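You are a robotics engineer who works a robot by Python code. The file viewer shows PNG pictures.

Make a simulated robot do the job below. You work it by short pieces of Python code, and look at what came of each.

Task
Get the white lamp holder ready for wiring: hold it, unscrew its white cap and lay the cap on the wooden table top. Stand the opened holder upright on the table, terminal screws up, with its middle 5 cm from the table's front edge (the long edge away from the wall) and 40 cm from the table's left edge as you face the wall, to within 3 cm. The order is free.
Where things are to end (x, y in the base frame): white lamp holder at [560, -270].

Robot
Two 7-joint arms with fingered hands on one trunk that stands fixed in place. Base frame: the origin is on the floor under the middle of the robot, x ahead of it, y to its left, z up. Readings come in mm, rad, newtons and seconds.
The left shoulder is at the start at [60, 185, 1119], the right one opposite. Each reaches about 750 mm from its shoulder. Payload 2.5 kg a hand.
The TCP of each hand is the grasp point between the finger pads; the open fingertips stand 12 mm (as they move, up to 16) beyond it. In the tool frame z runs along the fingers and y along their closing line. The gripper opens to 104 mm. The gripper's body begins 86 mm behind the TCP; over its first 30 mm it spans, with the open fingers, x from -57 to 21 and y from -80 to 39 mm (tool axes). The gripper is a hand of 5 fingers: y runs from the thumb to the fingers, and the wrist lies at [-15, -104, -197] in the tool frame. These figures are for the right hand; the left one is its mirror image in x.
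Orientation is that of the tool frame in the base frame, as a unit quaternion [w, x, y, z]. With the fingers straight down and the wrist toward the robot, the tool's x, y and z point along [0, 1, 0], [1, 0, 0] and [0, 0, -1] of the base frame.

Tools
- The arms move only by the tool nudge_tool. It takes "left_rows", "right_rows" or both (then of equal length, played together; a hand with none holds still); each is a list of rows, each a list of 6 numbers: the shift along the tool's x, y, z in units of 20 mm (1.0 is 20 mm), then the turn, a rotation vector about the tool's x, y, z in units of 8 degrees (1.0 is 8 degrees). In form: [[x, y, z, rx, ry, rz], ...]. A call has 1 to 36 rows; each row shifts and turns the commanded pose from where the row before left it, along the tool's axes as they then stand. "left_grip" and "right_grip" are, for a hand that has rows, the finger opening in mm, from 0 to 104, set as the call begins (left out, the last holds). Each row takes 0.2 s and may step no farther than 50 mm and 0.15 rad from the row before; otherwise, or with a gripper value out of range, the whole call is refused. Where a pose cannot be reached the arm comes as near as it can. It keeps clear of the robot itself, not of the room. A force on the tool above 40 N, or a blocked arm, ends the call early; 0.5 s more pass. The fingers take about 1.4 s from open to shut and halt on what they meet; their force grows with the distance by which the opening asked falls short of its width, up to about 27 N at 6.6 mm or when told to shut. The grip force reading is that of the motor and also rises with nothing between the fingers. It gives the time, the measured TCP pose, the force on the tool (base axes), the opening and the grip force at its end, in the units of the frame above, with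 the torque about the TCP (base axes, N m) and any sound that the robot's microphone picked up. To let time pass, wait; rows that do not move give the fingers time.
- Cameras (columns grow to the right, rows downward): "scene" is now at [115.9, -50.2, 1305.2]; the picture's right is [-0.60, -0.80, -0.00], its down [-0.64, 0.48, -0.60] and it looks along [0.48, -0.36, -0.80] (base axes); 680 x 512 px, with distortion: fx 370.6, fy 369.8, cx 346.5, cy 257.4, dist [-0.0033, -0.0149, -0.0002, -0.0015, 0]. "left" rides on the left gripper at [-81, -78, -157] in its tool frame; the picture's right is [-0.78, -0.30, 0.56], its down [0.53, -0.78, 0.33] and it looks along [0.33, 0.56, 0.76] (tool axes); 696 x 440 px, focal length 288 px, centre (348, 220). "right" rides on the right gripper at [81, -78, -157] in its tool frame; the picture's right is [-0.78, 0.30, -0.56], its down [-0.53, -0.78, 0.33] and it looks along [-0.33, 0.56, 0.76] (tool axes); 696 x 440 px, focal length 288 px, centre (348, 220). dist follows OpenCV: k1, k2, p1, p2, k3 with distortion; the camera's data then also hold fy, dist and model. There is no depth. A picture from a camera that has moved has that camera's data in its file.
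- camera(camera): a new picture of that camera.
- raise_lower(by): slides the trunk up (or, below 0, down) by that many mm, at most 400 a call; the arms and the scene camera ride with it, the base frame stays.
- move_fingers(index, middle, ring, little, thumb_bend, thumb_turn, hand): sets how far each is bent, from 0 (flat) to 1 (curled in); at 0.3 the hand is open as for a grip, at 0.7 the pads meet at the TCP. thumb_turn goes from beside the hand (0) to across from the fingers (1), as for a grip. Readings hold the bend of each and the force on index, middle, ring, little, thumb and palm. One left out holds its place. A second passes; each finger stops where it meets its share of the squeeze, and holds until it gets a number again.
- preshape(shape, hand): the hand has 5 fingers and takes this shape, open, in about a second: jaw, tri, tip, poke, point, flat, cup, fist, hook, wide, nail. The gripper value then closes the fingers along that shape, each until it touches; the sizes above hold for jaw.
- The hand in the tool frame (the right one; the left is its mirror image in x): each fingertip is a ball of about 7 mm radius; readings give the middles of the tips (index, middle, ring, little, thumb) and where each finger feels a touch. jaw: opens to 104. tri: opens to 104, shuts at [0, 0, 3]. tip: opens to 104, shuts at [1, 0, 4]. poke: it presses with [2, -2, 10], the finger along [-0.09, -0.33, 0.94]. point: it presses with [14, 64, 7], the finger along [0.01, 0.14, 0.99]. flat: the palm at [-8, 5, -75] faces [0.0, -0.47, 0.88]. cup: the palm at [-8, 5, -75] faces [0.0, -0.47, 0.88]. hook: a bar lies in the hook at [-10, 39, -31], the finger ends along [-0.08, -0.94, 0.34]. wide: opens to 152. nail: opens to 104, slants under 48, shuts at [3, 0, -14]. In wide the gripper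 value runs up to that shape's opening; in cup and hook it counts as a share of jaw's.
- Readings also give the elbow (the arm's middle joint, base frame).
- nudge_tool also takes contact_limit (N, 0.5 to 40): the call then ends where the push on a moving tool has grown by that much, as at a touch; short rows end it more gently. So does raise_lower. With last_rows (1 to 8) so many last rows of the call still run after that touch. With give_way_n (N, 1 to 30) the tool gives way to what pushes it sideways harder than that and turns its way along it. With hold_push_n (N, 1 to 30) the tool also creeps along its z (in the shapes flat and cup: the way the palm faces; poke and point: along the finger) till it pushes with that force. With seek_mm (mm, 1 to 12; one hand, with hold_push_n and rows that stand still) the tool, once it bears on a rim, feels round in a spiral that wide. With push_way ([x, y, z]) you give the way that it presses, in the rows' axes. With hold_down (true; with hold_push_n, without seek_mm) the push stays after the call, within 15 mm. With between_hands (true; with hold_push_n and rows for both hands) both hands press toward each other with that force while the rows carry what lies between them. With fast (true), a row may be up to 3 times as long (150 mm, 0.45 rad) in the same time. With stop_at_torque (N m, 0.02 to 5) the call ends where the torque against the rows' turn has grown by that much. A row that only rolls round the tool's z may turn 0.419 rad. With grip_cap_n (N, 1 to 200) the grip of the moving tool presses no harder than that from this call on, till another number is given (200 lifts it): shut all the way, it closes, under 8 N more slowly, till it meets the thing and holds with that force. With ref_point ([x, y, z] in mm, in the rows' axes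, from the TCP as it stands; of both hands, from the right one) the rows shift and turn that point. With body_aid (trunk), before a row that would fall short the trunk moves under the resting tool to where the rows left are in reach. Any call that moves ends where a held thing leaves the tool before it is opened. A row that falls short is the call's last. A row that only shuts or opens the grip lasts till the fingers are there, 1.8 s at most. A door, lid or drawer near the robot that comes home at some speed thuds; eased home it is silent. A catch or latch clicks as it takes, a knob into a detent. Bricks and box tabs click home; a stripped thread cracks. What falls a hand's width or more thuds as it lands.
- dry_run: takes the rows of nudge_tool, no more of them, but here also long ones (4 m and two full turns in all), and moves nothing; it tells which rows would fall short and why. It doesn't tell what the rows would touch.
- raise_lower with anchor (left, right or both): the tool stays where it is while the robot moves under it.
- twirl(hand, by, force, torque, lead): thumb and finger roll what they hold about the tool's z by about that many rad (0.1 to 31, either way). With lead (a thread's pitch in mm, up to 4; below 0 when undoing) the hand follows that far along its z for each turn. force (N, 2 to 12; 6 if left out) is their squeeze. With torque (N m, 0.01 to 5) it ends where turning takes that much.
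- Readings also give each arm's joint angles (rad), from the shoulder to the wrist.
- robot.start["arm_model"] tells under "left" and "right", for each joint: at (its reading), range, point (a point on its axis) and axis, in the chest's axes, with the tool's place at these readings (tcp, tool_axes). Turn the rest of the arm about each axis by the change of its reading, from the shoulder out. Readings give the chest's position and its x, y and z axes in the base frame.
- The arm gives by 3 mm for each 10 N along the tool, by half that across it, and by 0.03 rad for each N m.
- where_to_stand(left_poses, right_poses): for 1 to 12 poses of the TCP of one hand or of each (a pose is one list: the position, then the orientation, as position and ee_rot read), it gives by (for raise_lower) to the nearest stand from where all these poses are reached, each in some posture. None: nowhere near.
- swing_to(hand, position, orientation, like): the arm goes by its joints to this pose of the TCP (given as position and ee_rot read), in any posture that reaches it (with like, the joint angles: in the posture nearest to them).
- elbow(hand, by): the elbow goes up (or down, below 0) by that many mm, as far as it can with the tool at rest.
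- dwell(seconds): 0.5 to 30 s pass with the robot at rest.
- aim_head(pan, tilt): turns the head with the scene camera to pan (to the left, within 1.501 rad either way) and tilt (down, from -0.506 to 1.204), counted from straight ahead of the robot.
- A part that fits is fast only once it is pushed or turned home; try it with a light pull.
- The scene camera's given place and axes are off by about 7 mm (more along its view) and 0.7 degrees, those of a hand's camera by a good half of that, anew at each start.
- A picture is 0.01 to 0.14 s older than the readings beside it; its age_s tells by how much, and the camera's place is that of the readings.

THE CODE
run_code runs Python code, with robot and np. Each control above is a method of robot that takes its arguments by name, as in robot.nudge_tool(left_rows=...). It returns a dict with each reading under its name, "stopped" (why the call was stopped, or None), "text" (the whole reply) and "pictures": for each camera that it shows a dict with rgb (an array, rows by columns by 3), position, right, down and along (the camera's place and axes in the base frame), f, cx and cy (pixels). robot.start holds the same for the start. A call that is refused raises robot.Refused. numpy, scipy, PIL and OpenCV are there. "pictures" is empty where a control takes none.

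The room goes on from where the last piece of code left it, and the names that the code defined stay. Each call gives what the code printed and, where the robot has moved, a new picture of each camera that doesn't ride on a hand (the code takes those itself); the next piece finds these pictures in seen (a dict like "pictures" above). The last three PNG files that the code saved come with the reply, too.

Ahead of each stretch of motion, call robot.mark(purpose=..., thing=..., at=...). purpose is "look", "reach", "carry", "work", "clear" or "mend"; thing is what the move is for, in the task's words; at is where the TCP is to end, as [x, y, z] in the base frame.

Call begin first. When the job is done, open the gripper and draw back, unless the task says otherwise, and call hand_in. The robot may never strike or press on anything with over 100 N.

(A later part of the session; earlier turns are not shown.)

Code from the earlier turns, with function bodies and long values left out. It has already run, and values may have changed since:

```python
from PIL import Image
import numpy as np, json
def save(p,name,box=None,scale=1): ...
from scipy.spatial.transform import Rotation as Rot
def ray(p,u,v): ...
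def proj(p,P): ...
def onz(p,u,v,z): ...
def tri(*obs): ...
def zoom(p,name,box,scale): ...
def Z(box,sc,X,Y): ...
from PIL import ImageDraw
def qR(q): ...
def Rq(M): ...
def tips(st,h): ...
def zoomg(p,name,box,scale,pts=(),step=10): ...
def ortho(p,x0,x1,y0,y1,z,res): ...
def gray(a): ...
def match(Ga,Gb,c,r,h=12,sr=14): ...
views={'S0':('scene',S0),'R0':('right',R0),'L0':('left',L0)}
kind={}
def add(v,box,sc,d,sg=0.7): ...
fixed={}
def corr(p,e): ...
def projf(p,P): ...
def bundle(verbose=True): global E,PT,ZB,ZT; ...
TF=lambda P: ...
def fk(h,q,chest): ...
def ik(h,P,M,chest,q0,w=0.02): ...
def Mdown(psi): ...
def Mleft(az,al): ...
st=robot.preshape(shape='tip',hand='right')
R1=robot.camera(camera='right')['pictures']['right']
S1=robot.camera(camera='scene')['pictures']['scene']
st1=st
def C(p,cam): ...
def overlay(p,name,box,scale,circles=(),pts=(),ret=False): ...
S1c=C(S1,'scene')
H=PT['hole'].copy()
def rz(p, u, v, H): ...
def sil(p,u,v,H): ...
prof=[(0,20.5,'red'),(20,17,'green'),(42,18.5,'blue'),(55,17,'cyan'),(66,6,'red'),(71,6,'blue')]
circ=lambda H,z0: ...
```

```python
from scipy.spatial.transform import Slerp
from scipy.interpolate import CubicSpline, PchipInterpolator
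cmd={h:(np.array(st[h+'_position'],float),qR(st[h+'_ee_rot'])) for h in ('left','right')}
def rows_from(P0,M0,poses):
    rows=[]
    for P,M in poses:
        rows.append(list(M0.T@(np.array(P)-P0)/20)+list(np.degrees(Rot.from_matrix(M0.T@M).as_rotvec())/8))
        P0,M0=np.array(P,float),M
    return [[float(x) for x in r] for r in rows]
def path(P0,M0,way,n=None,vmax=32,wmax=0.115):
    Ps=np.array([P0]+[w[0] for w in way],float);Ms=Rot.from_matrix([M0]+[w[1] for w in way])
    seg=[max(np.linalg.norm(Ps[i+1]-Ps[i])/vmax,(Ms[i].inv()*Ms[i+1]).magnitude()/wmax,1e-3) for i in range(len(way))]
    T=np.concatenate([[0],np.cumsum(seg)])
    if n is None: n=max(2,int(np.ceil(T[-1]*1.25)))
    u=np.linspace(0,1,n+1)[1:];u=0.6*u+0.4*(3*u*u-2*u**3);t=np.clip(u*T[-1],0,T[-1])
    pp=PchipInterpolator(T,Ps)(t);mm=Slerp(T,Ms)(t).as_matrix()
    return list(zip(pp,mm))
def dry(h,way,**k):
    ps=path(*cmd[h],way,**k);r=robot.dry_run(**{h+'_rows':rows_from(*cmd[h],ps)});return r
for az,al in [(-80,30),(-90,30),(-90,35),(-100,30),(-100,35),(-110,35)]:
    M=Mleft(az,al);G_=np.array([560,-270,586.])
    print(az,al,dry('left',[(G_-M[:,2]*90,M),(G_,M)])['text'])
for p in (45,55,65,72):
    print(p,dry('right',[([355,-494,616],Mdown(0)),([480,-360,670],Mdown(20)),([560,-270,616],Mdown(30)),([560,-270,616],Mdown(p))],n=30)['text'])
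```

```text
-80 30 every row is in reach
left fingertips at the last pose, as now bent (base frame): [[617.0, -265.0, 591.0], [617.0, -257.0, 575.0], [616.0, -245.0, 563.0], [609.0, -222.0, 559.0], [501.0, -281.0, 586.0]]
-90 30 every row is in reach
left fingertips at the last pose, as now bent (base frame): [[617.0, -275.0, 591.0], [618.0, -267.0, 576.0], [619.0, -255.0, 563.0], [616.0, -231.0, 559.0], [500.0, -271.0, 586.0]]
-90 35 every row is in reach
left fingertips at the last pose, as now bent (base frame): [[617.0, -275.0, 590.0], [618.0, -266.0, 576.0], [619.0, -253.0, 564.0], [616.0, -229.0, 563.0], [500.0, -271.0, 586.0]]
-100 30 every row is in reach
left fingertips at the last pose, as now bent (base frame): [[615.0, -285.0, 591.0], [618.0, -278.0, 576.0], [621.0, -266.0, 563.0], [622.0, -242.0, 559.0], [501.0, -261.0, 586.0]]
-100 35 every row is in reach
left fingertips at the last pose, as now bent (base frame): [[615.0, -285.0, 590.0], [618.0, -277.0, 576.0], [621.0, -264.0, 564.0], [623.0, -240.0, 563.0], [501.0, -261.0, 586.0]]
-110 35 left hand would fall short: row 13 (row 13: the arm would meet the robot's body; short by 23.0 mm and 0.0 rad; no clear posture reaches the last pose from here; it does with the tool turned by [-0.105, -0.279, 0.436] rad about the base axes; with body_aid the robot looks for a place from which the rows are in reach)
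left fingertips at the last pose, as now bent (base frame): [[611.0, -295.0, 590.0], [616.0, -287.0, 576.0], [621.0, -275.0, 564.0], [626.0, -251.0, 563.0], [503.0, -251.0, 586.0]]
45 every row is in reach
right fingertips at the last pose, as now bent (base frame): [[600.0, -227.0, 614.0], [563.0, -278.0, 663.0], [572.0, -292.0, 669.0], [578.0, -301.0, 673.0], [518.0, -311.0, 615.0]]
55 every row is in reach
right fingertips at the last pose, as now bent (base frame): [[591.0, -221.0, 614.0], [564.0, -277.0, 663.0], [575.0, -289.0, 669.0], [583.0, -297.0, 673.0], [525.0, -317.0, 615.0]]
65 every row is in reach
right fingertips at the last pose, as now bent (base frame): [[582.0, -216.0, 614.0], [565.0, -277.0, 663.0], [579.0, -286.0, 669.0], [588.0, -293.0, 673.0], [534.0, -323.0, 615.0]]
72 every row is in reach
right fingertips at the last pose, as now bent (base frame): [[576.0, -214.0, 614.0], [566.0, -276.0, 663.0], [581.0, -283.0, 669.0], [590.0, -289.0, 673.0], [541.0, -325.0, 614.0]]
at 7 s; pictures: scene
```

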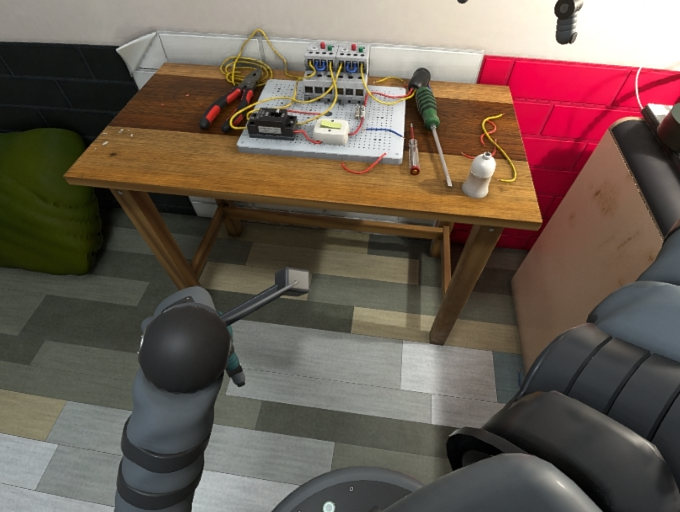

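```python
def go(way_r=None,way_l=None,n=None,show=True,vmax=32,wmax=0.115,**kw):
    global st
    ways={h:w for h,w in (('right',way_r),('left',way_l)) if w}
    if n is None: n=max(len(path(*cmd[h],w,vmax=vmax,wmax=wmax)) for h,w in ways.items())
    args={}
    for h,w in ways.items(): args[h+'_rows']=rows_from(*cmd[h],path(*cmd[h],w,n=n,vmax=vmax,wmax=wmax))
    st=robot.nudge_tool(**args,**kw)
    for h,w in ways.items():
        if st['stopped']: cmd[h]=(np.array(st[h+'_position'],float),qR(st[h+'_ee_rot']))
        else: cmd[h]=(np.array(w[-1][0],float),w[-1][1])
    if show: brief()
    return st
def brief(s_=None):
    s_=s_ or st
    print('t',s_['clock'],'stopped',s_['stopped'],{k:v for k,v in s_.items() if 'sound' in k or 'heard' in k})
    for h in ('right','left'):
        M=qR(s_[h+'_ee_rot'])
        print(h,s_[h+'_position'],'z',M[:,2],'yaz',round(np.degrees(np.arctan2(M[1,1],M[0,1])),1),'F',s_[h+'_contact_force'],'T',s_[h+'_wrist_torque'],'open',s_[h+'_opening'],'gf',s_[h+'_gripper_force'],s_[h+'_finger forces'])
        print('   tips',s_[h+'_fingertips'][0],s_[h+'_fingertips'][4],'q',s_[h+'_joint angles'],'elbow',s_[h+'_elbow'])
def pic(c): return robot.camera(camera=c)['pictures'][c]
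robot.mark(purpose='reach',thing='white lamp holder',at=[355,-494,616])
go([([354,-488,720],Mdown(0)),([355.4,-493.7,660],Mdown(0))],right_grip=60)
R2=pic('right');S2=pic('scene');st2=st
save(R2,'a.png',None,2)
prof=[(0,21.5,'red'),(20,16.5,'green'),(39,17.8,'blue'),(52,17.5,'cyan'),(65,6,'red'),(71,6,'blue')]
overlay(C(S2,'scene'),'b.png',(420,40,580,210),6,circ(H,ZT),tips(st,'right'))
```

```text
t 9.4 stopped None {}
right [354.9, -493.1, 660.8] z [-0.001 -0.001 -1.   ] yaz -0.0 F [-0.2, -0.5, -0.1] T [0.0, -0.01, 0.01] open 58.1 gf 0.0 [0.1, 0.0, 0.0, 0.0, 0.0, 0.0]
   tips [0.0, 36.7, 3.6] [0.0, -37.9, 2.7] q [-0.663, 1.3, 1.196, 1.676, 1.489, -1.457, -0.152] elbow [35.2, -450.3, 733.3]
left [380.4, -35.5, 526.5] z [-0.001  0.001 -1.   ] yaz 0.0 F [-0.3, -0.6, -0.1] T [0.01, 0.03, -0.03] open 103.5 gf 0.0 [0.1, 0.0, 0.0, 0.0, 0.0, 0.0]
   tips [-4.9, 57.9, 3.5] [0.1, -59.3, 3.1] q [0.435, -0.112, -0.833, 2.075, -0.255, -2.002, 0.705] elbow [186.5, 139.9, 545.4]
at 9 s; pictures: scene, a.png, b.png
```

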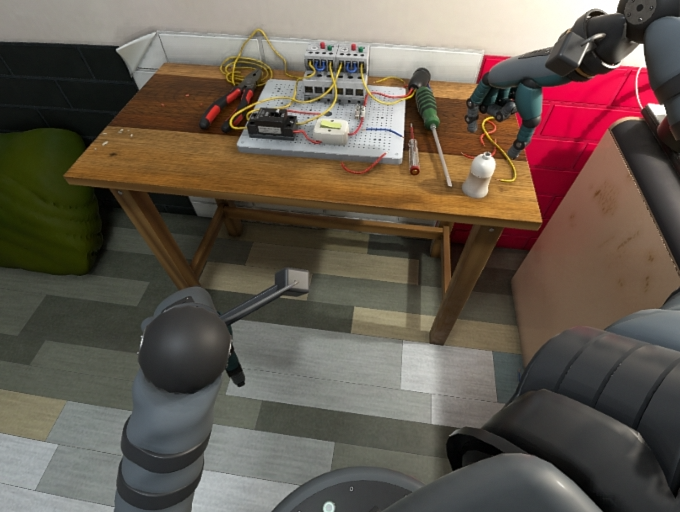

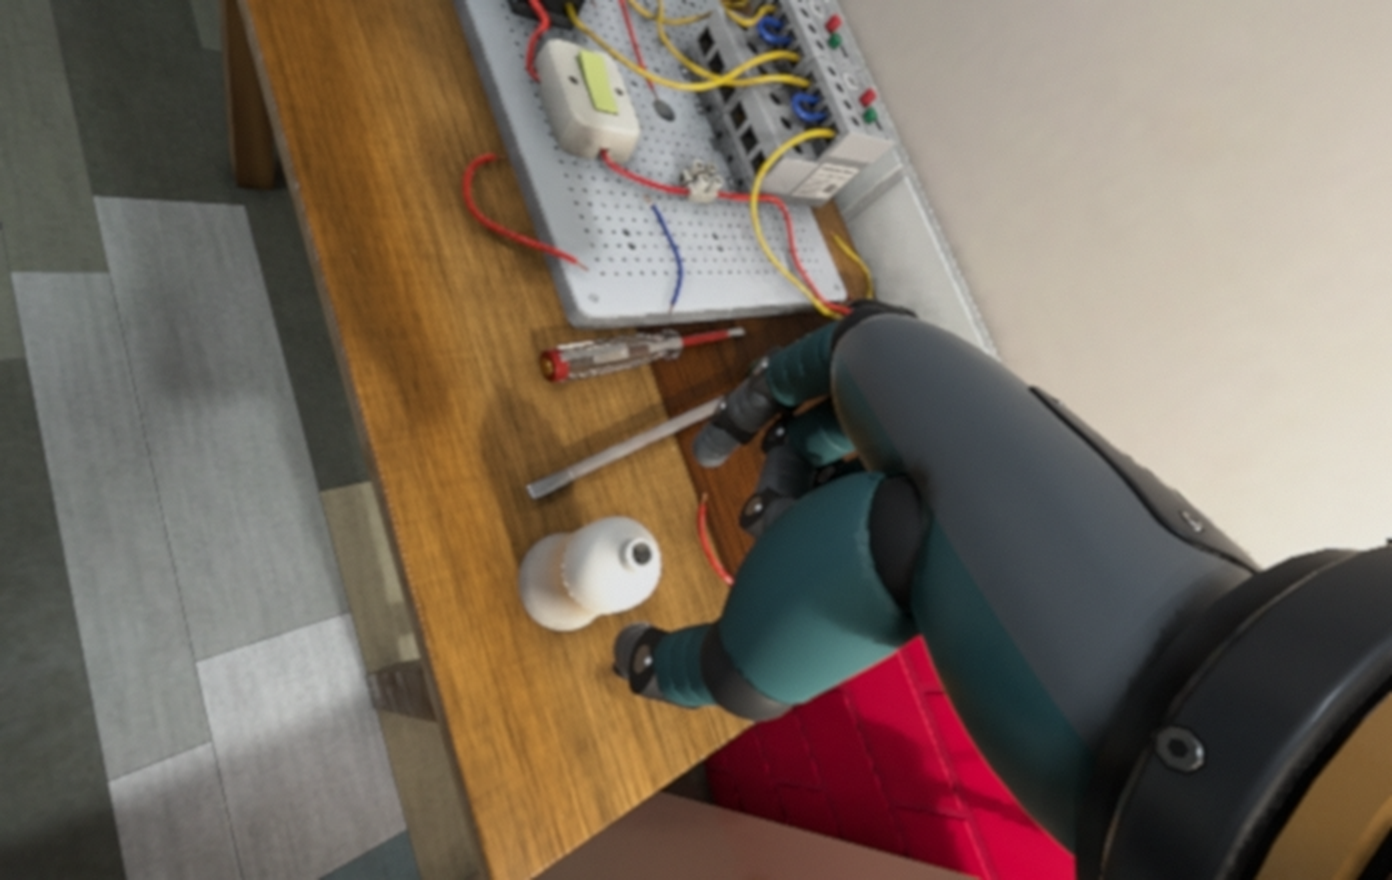

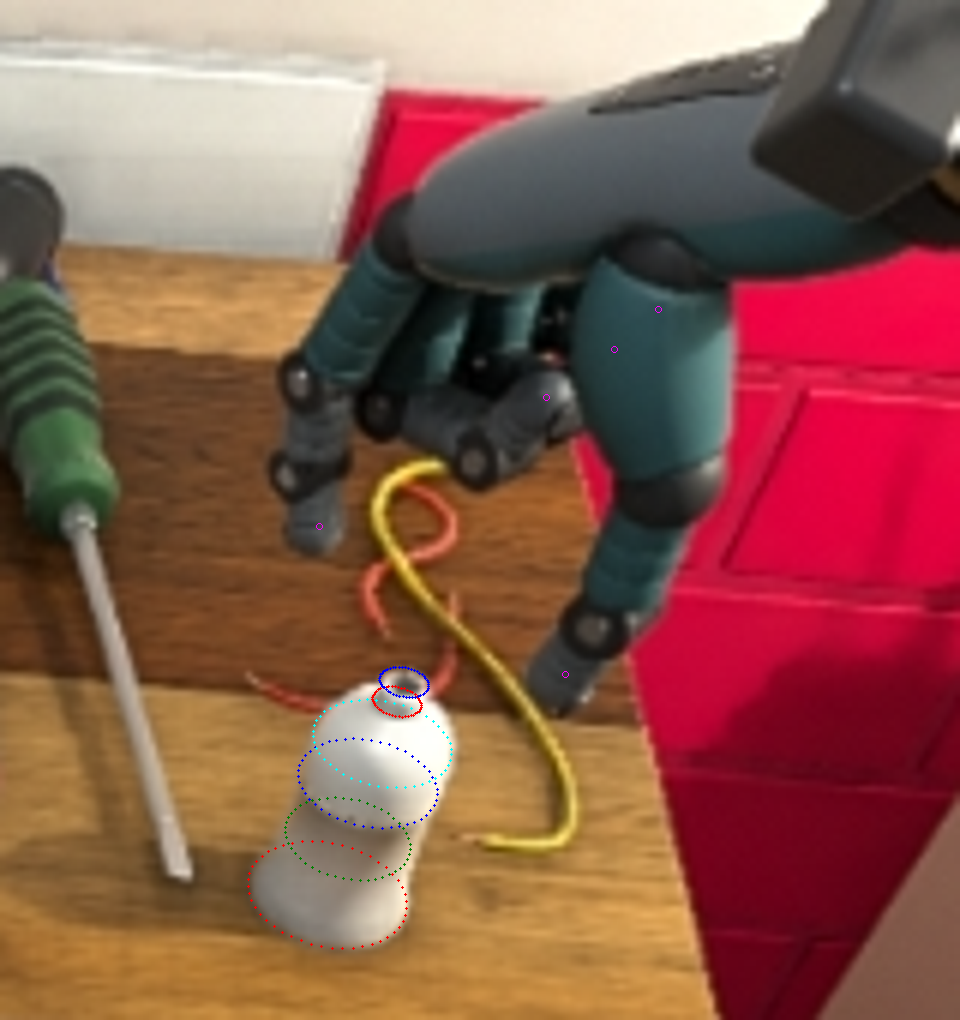

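```python
overlay(C(R2,'right'),'a.png',(240,190,400,360),7,circ(H,ZT),tips(st,'right'))
overlay(C(R2,'right'),'b.png',(230,0,450,190),6,[],[PT[n] for n in 'sw1 sw2 h1 h2 h3 h4 bFR rb1 rb2'.split()])
overlay(C(R2,'right'),'c.png',(220,320,400,440),6,[],[PT[n] for n in 'FR knot2 dFR'.split()])
```

```text
at 9 s; pictures: a.png, b.png, c.png
```

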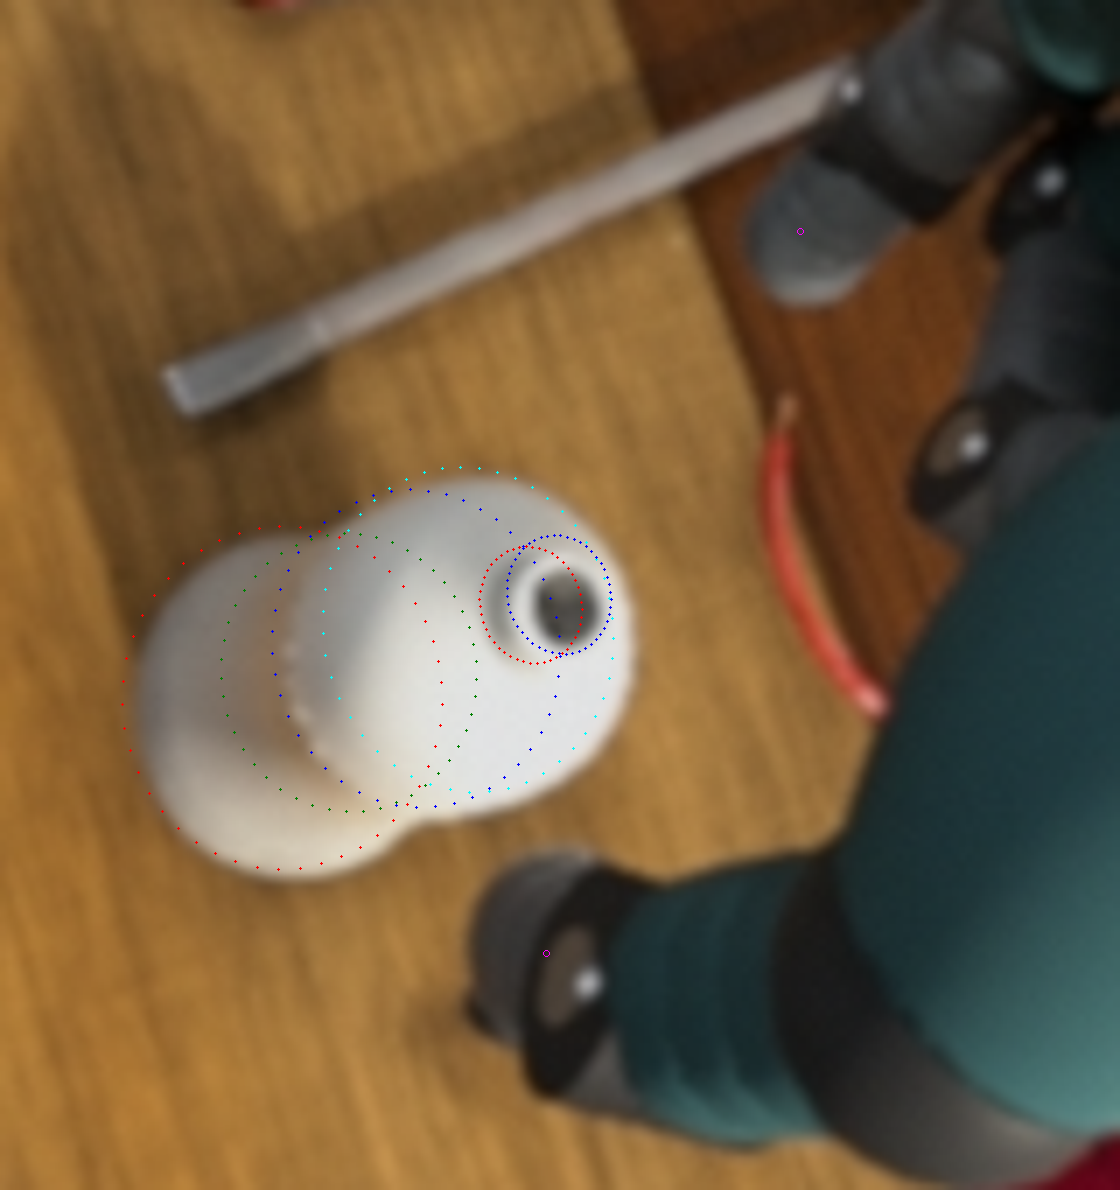

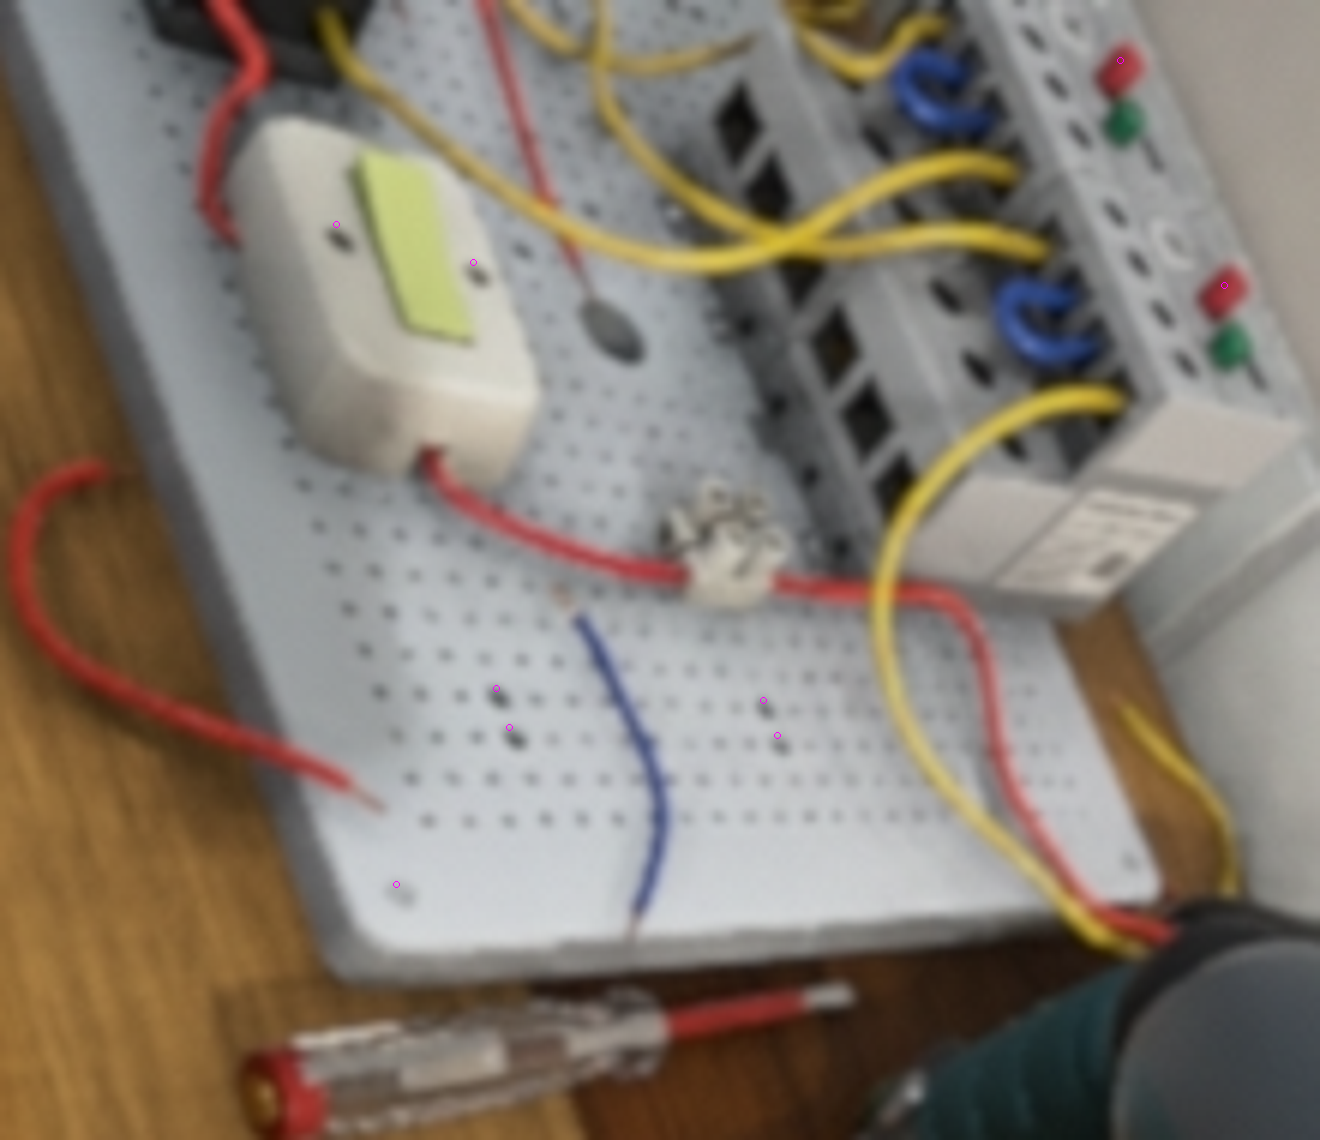

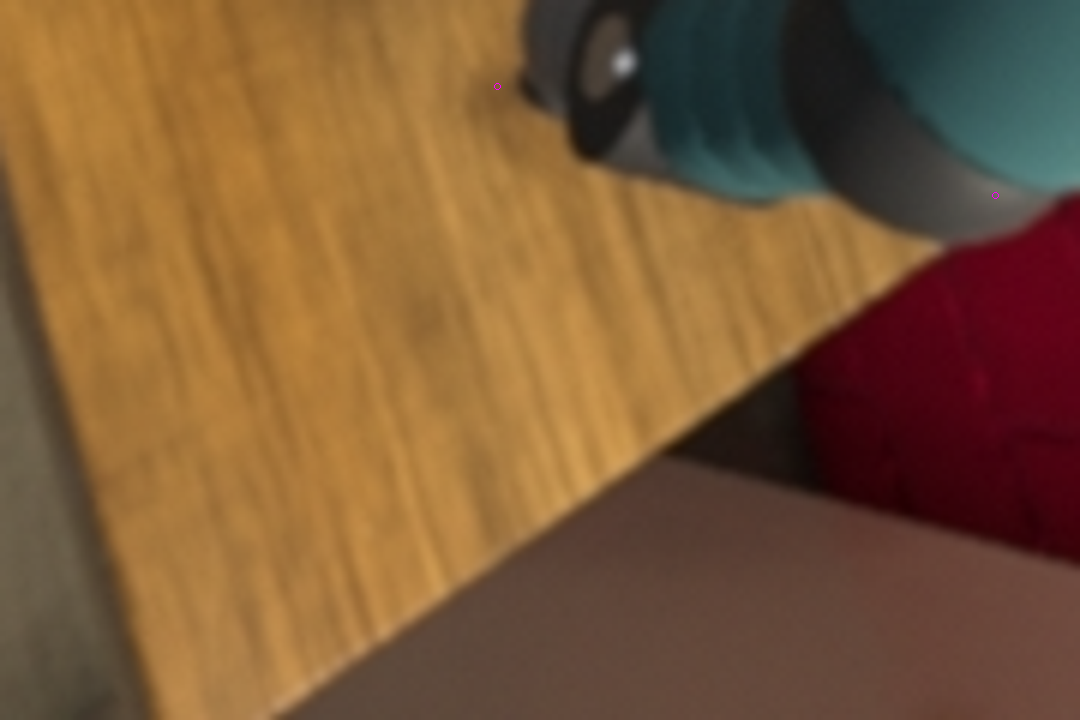

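```python
views['R2']=('right',R2);views['S2']=('scene',S2)
t2=tips(st2,'right');fixed.update(rin2=t2[0],rth2=t2[4])
add('R2',(240,190),7,dict(hole=(566,609),sd=(178,393)),0.5)
add('R2',(240,190),7,dict(rin2=(810,243)),1.0)
add('R2',(240,190),7,dict(rth2=(545,935)),2.5)
add('R2',(230,0),6,dict(sw2=(341,240),sw1=(477,275),h3=(499,698),h4=(515,740),h1=(767,709),h2=(781,747),bFR=(400,895),rb1=(1120,70),rb2=(1224,293)),0.5)
add('S2',(420,40),6,dict(rin2=(313,526),rth2=(558,682),hole=(405,684),sd=(179,877),knot2=(487,893)),0.7)
bundle(False);H=PT['hole'].copy();print(H)
overlay(C(R2,'right'),'a.png',(250,240,350,335),9,circ(H,ZT),t2)
overlay(C(S2,'scene'),'b.png',(450,115,530,205),9,circ(H,ZT),t2)
```

```text
cost 20.36893100461353 368 ZT 561.1613214194266 +- 2.050741885915442 ZB 574.0338742604387
scene [ -0.141  -9.1   -12.237] [0.23  0.108 0.178]
right [0.62  2.34  5.695] [-0.568  0.491 -0.011]
left [-3.137  0.731 -3.258] [-0.233  0.747  0.131]
[ 354.328 -493.953  632.443]
at 9 s; pictures: a.png, b.png
```

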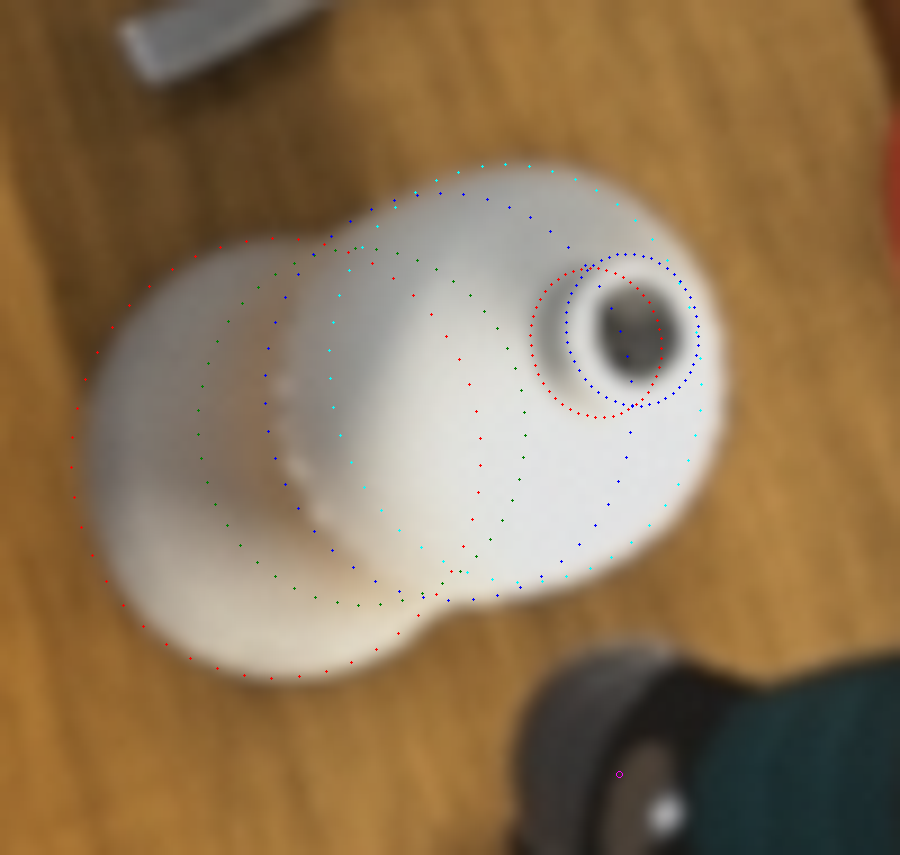

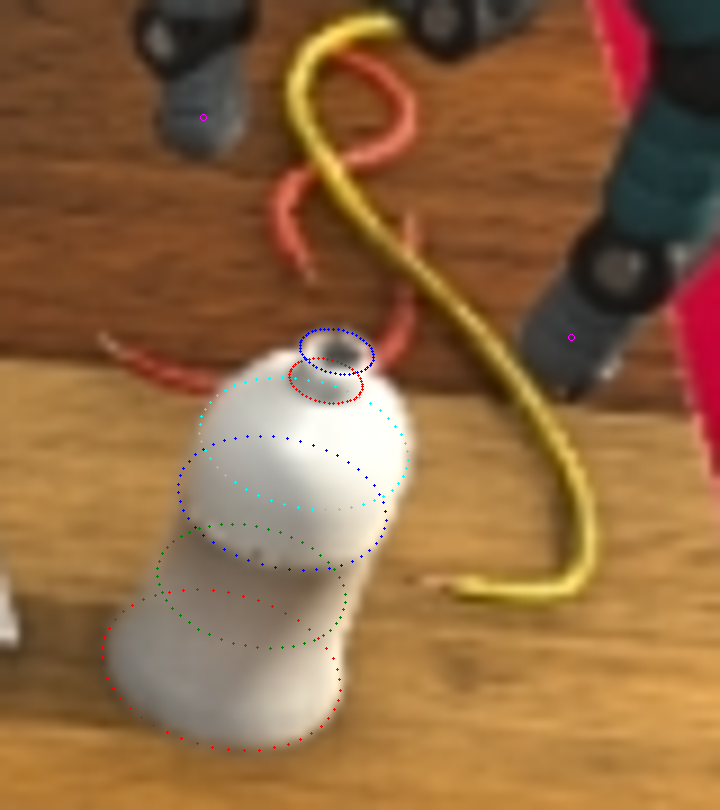

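```python
robot.mark(purpose='reach',thing='white lamp holder',at=[355,-495,613])
go([([354.8,-494.8,613],Mdown(0))],n=4,right_grip=50,show=False)
st=robot.nudge_tool(right_rows=[[0]*6],right_grip=0,grip_cap_n=12)
print(st['text'])
R3=pic('right');S3=pic('scene');st3=st
overlay(C(R3,'right'),'a.png',(270,200,400,330),7,circ(H,ZT),tips(st,'right'))
overlay(C(S3,'scene'),'b.png',(440,105,540,205),9,circ(H,ZT),tips(st,'right'))
```

```text
clock: 12.2
left_position: [380.4, -35.6, 526.5]
left_ee_rot: [-0.001, 0.707, 0.707, 0.0]
left_contact_force: [0.5, -0.7, 0.1]
left_mean force: [-0.03, 0.11, -0.07]
left_wrist_torque: [0.02, 0.01, 0.0]
left_opening: 103.5
left_gripper_force: 0.0
left_shape: jaw
left_bend: [0.3, 0.3, 0.3, 0.3, 0.3, 0.97]
left_finger forces: [0.1, 0.1, 0.0, 0.0, 0.0, 0.1]
left_fingertips: [[-4.9, 57.9, 3.5], [11.4, 59.0, 4.3], [27.8, 60.3, 0.6], [43.5, 57.0, -19.0], [0.1, -59.3, 3.1]]
left_joint angles: [0.443, -0.119, -0.829, 2.079, -0.253, -2.014, 0.702]
left_elbow: [185.0, 138.8, 542.4]
right_position: [353.6, -493.7, 613.8]
right_ee_rot: [0.0, 0.707, 0.707, -0.001]
right_contact_force: [0.0, -0.1, -1.1]
right_mean force: [0.13, -0.09, 0.01]
right_wrist_torque: [-0.07, 0.02, -0.01]
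right_opening: 31.4
right_gripper_force: 12.1
right_shape: tip
right_bend: [0.59, 0.96, 0.98, 0.99, 0.57, 1.0]
right_finger forces: [10.8, 0.0, 0.1, 0.0, 11.0, 0.0]
right_fingertips: [[1.5, 20.8, 4.1], [-9.4, -4.3, -52.2], [-25.0, -6.7, -60.8], [-36.4, -8.2, -66.6], [-0.1, -22.3, 1.6]]
right_touch: [[1.2, 16.5, 4.1], -, -, -, [-0.7, -16.7, 2.9]]
right_joint angles: [-0.771, 1.241, 1.155, 1.712, 1.48, -1.311, -0.169]
right_elbow: [17.5, -445.0, 724.5]
right joints allow a turn about the tool's z of: [3.491, -1.571]
trunk travel left (down, up): [-334.0, 516.0]
chest position: [0.6, -1.6, 779.0]
chest axes: [[1.0, 0.0, -0.0022], [0.0, 1.0, 0.0027], [0.0022, -0.0027, 1.0]]
head pan, tilt: [-0.641, 0.927]
at 12 s; pictures: scene, a.png, b.png
```

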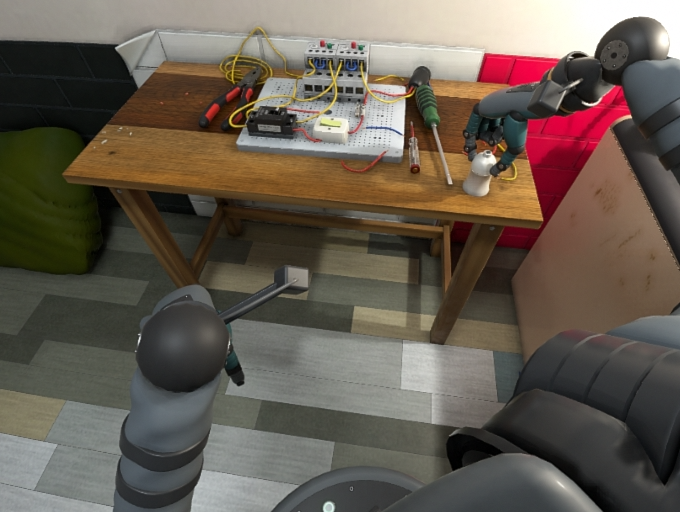

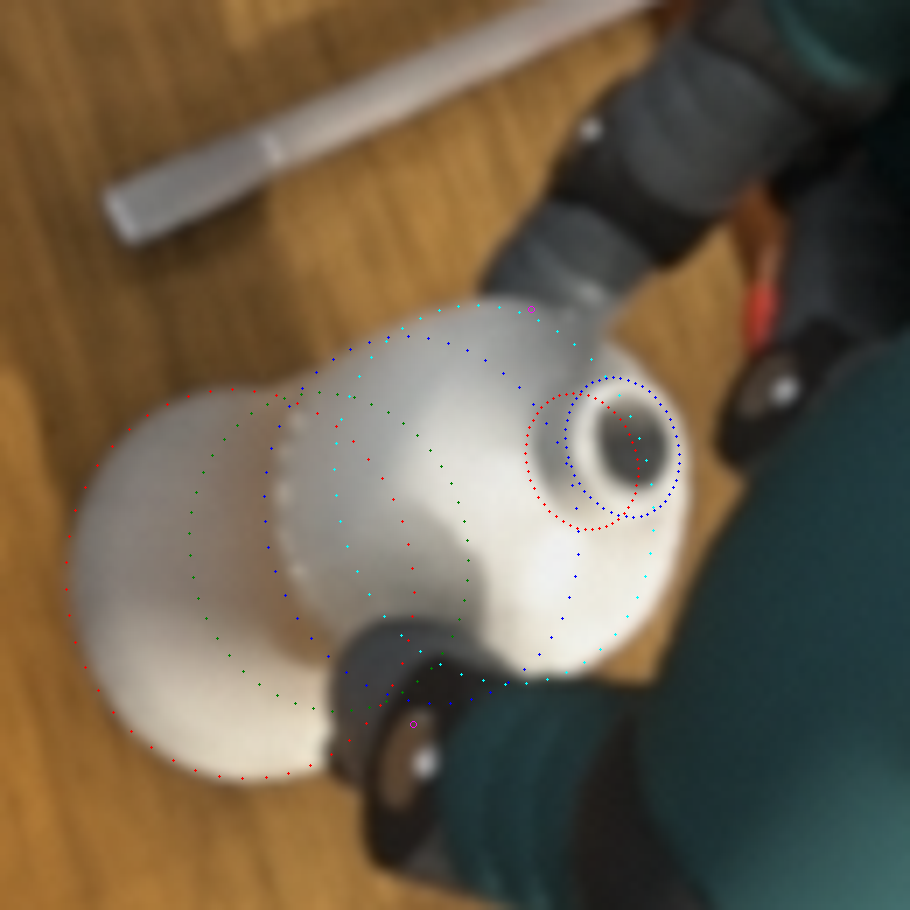

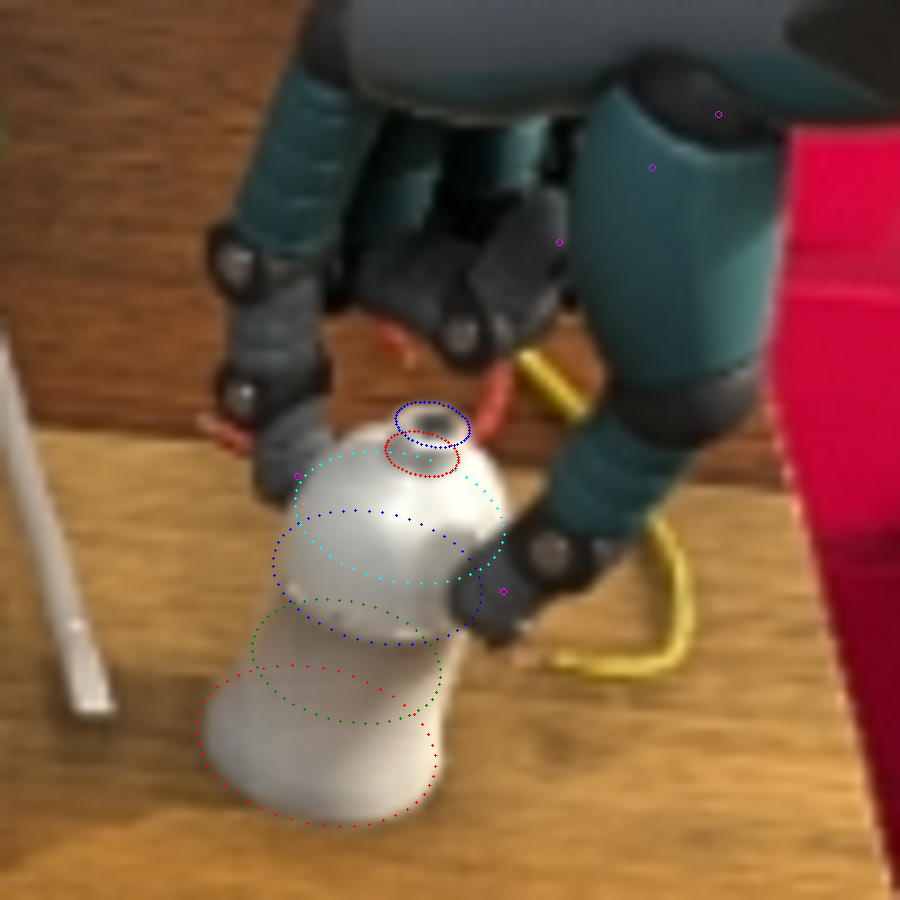

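```python
def intool(p,s_,h,u,v,x):
    M=qR(s_[h+'_ee_rot']);o,d=ray(p,u,v);o=M.T@(o-np.array(s_[h+'_position']));d=M.T@d
    return o+d*(x-o[0])/d[0]
S2c=C(S2,'scene');S3c=C(S3,'scene')
for n,X,Y,x in [('midPIP',378,410,-3),('midDIP',475,462,-3),('idxPIP',297,380,13),('idxDIP',287,475,10),('idxMCP',400,235,14),('thIP',590,630,9),('thMCP',668,490,5),('thCMC',660,265,5),('ringPIP',480,365,-19),('littlePIP',553,318,-36)]:
    print(n,intool(S2c,st2,'right',*Z((420,40),6,X,Y),x))
for n,X,Y,x in [('midPIP',335,275,-3),('midDIP',460,335,-3),('idxPIP',235,265,13),('idxDIP',243,395,10),('thIP',548,550,9),('thMCP',680,410,5)]:
    print(n,intool(S3c,st3,'right',*Z((440,105),9,X,Y),x))
zoom(S3,'a.png',(440,0,680,200),5)
```

```text
midPIP [ -3.     31.585 -29.899]
midDIP [ -3.      3.074 -30.647]
idxPIP [ 13.     44.996 -36.87 ]
idxDIP [ 10.     42.446 -12.11 ]
idxMCP [ 14.     28.928 -78.623]
thIP [  9.    -44.152 -17.465]
thMCP [  5.    -45.954 -52.004]
thCMC [  5.    -25.4   -92.346]
ringPIP [-19.     18.966 -41.656]
littlePIP [-36.     14.601 -49.5  ]
midPIP [ -3.     28.571 -30.586]
midDIP [ -3.      3.066 -33.419]
idxPIP [ 13.     37.573 -34.197]
idxDIP [ 10.     30.703 -10.984]
thIP [  9.    -31.091 -17.473]
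thMCP [  5.    -40.411 -48.467]
at 12 s; pictures: a.png
```

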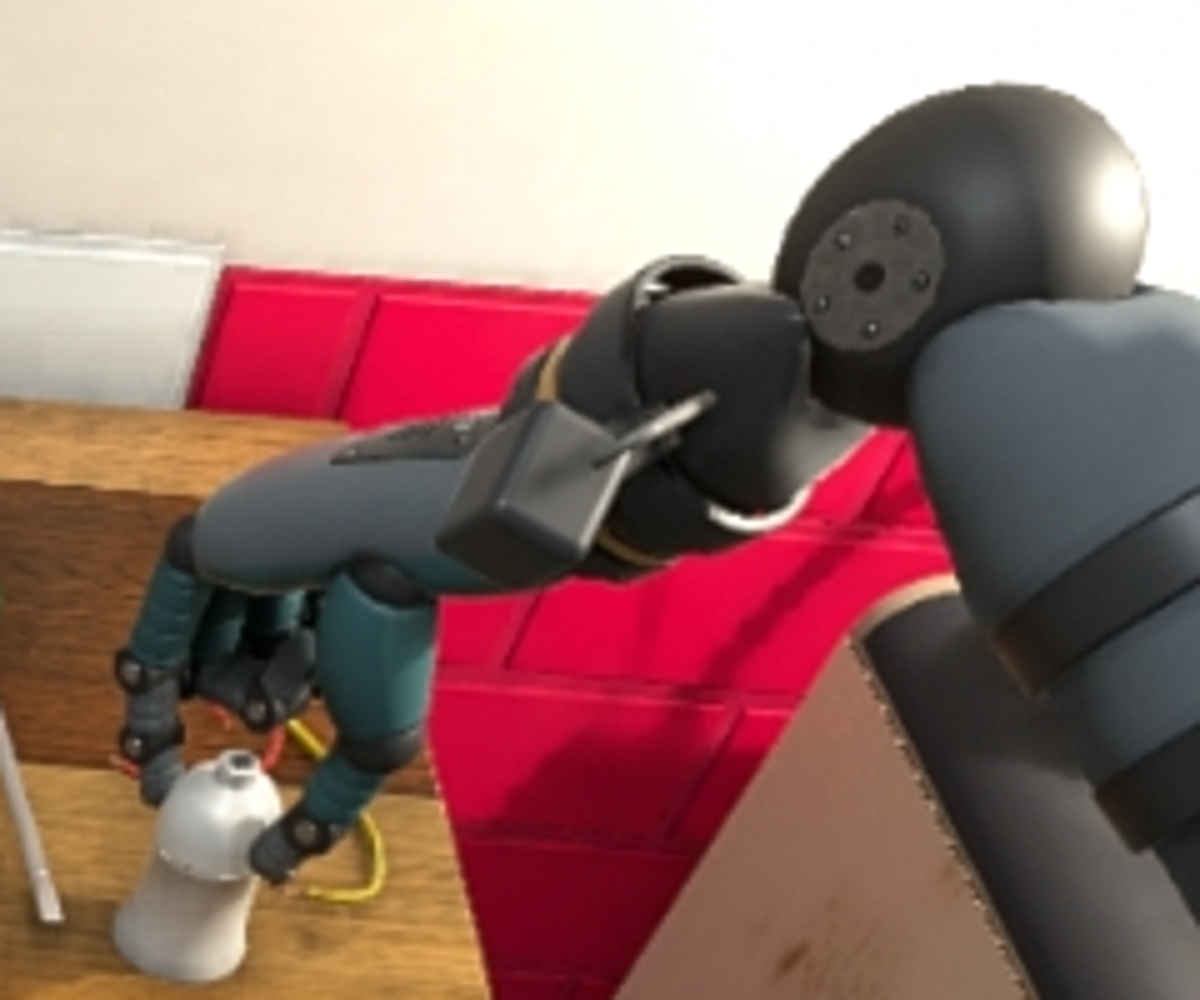

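```python
ML=Mleft(-97,32);TGT=np.array([560.,-270.,0])
GL=np.array([560,-270,ZT+23.4])-3*ML[:,2]
wr=[([358,-491,645],Mdown(2)),([455,-385,662],Mdown(18)),([555,-277,645],Mdown(34)),([560,-270,622],Mdown(35))]
Mm=Slerp([0,1],Rot.from_matrix([cmd['left'][1],ML]))(0.6).as_matrix()
wl=[([470,-95,625],Mm),(GL-ML[:,2]*95,ML)]
n=16
r=robot.dry_run(right_rows=rows_from(*cmd['right'],path(*cmd['right'],wr,n=n)),left_rows=rows_from(*cmd['left'],path(*cmd['left'],wl,n=n)))
print(r['text'],GL)
if r['text'].startswith('every row'):
    robot.mark(purpose='carry',thing='white lamp holder',at=[560,-270,613])
    robot.preshape(shape='tip',hand='left')
    go(wr,wl,n=n,left_grip=62)
    print(st['right_touch'],st['left_fingertips'])
    R4=pic('right');S4=pic('scene');L4=pic('left');st4=st
    H4=np.array(st['right_position']);z4=ZT+H4[2]-613.8
    overlay(C(R4,'right'),'a.png',(200,130,460,390),4,circ(H4,z4),tips(st,'right'))
    overlay(C(S4,'scene'),'b.png',(180,0,440,220),5,circ(H4,z4),list(tips(st,'right'))+list(tips(st,'left')))
    overlay(C(L4,'left'),'c.png',(200,100,560,400),3.5,circ(H4,z4),list(tips(st,'right'))+list(tips(st,'left')))
```

```text
every row is in reach
left fingertips at the last pose, as now bent (base frame): [[626.0, -199.0, 641.0], [628.0, -191.0, 626.0], [631.0, -179.0, 614.0], [631.0, -155.0, 611.0], [510.0, -181.0, 636.0]]
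right fingertips at the last pose, as now bent (base frame): [[576.0, -256.0, 619.0], [561.0, -279.0, 675.0], [568.0, -293.0, 683.0], [573.0, -303.0, 689.0], [541.0, -282.0, 621.0]] [ 560.31  -267.475  586.151]
t 17.4 stopped None {}
right [560.1, -269.3, 621.7] z [ 0.002 -0.001 -1.   ] yaz 34.8 F [0.3, -0.1, -1.0] T [0.02, 0.01, -0.03] open 30.2 gf 11.5 [10.8, 0.1, 0.0, 0.0, 10.7, 0.0]
   tips [1.5, 20.8, 4.1] [-0.1, -21.5, 3.1] q [-1.075, 2.264, 0.899, 1.257, 2.244, -0.82, -0.501] elbow [229.1, -384.5, 853.1]
left [569.9, -185.4, 636.7] z [-0.104 -0.84  -0.533] yaz -7.0 F [0.3, -1.0, -0.1] T [-0.06, 0.0, -0.01] open 63.9 gf 0.1 [0.0, 0.1, 0.1, 0.0, 0.0, 0.1]
   tips [0.2, 38.4, 4.2] [0.3, -38.9, 2.6] q [1.047, -0.03, -0.787, 1.134, 0.937, -0.82, 0.962] elbow [299.0, 166.3, 656.0]
[[0.5, 16.8, 3.2], None, None, None, [0.4, -16.8, 2.6]] [[0.2, 38.4, 4.2], [8.5, -4.2, -47.0], [25.8, -6.8, -56.2], [36.9, -8.3, -61.8], [0.3, -38.9, 2.6]]
at 17 s; pictures: scene, a.png, b.png, c.png
```

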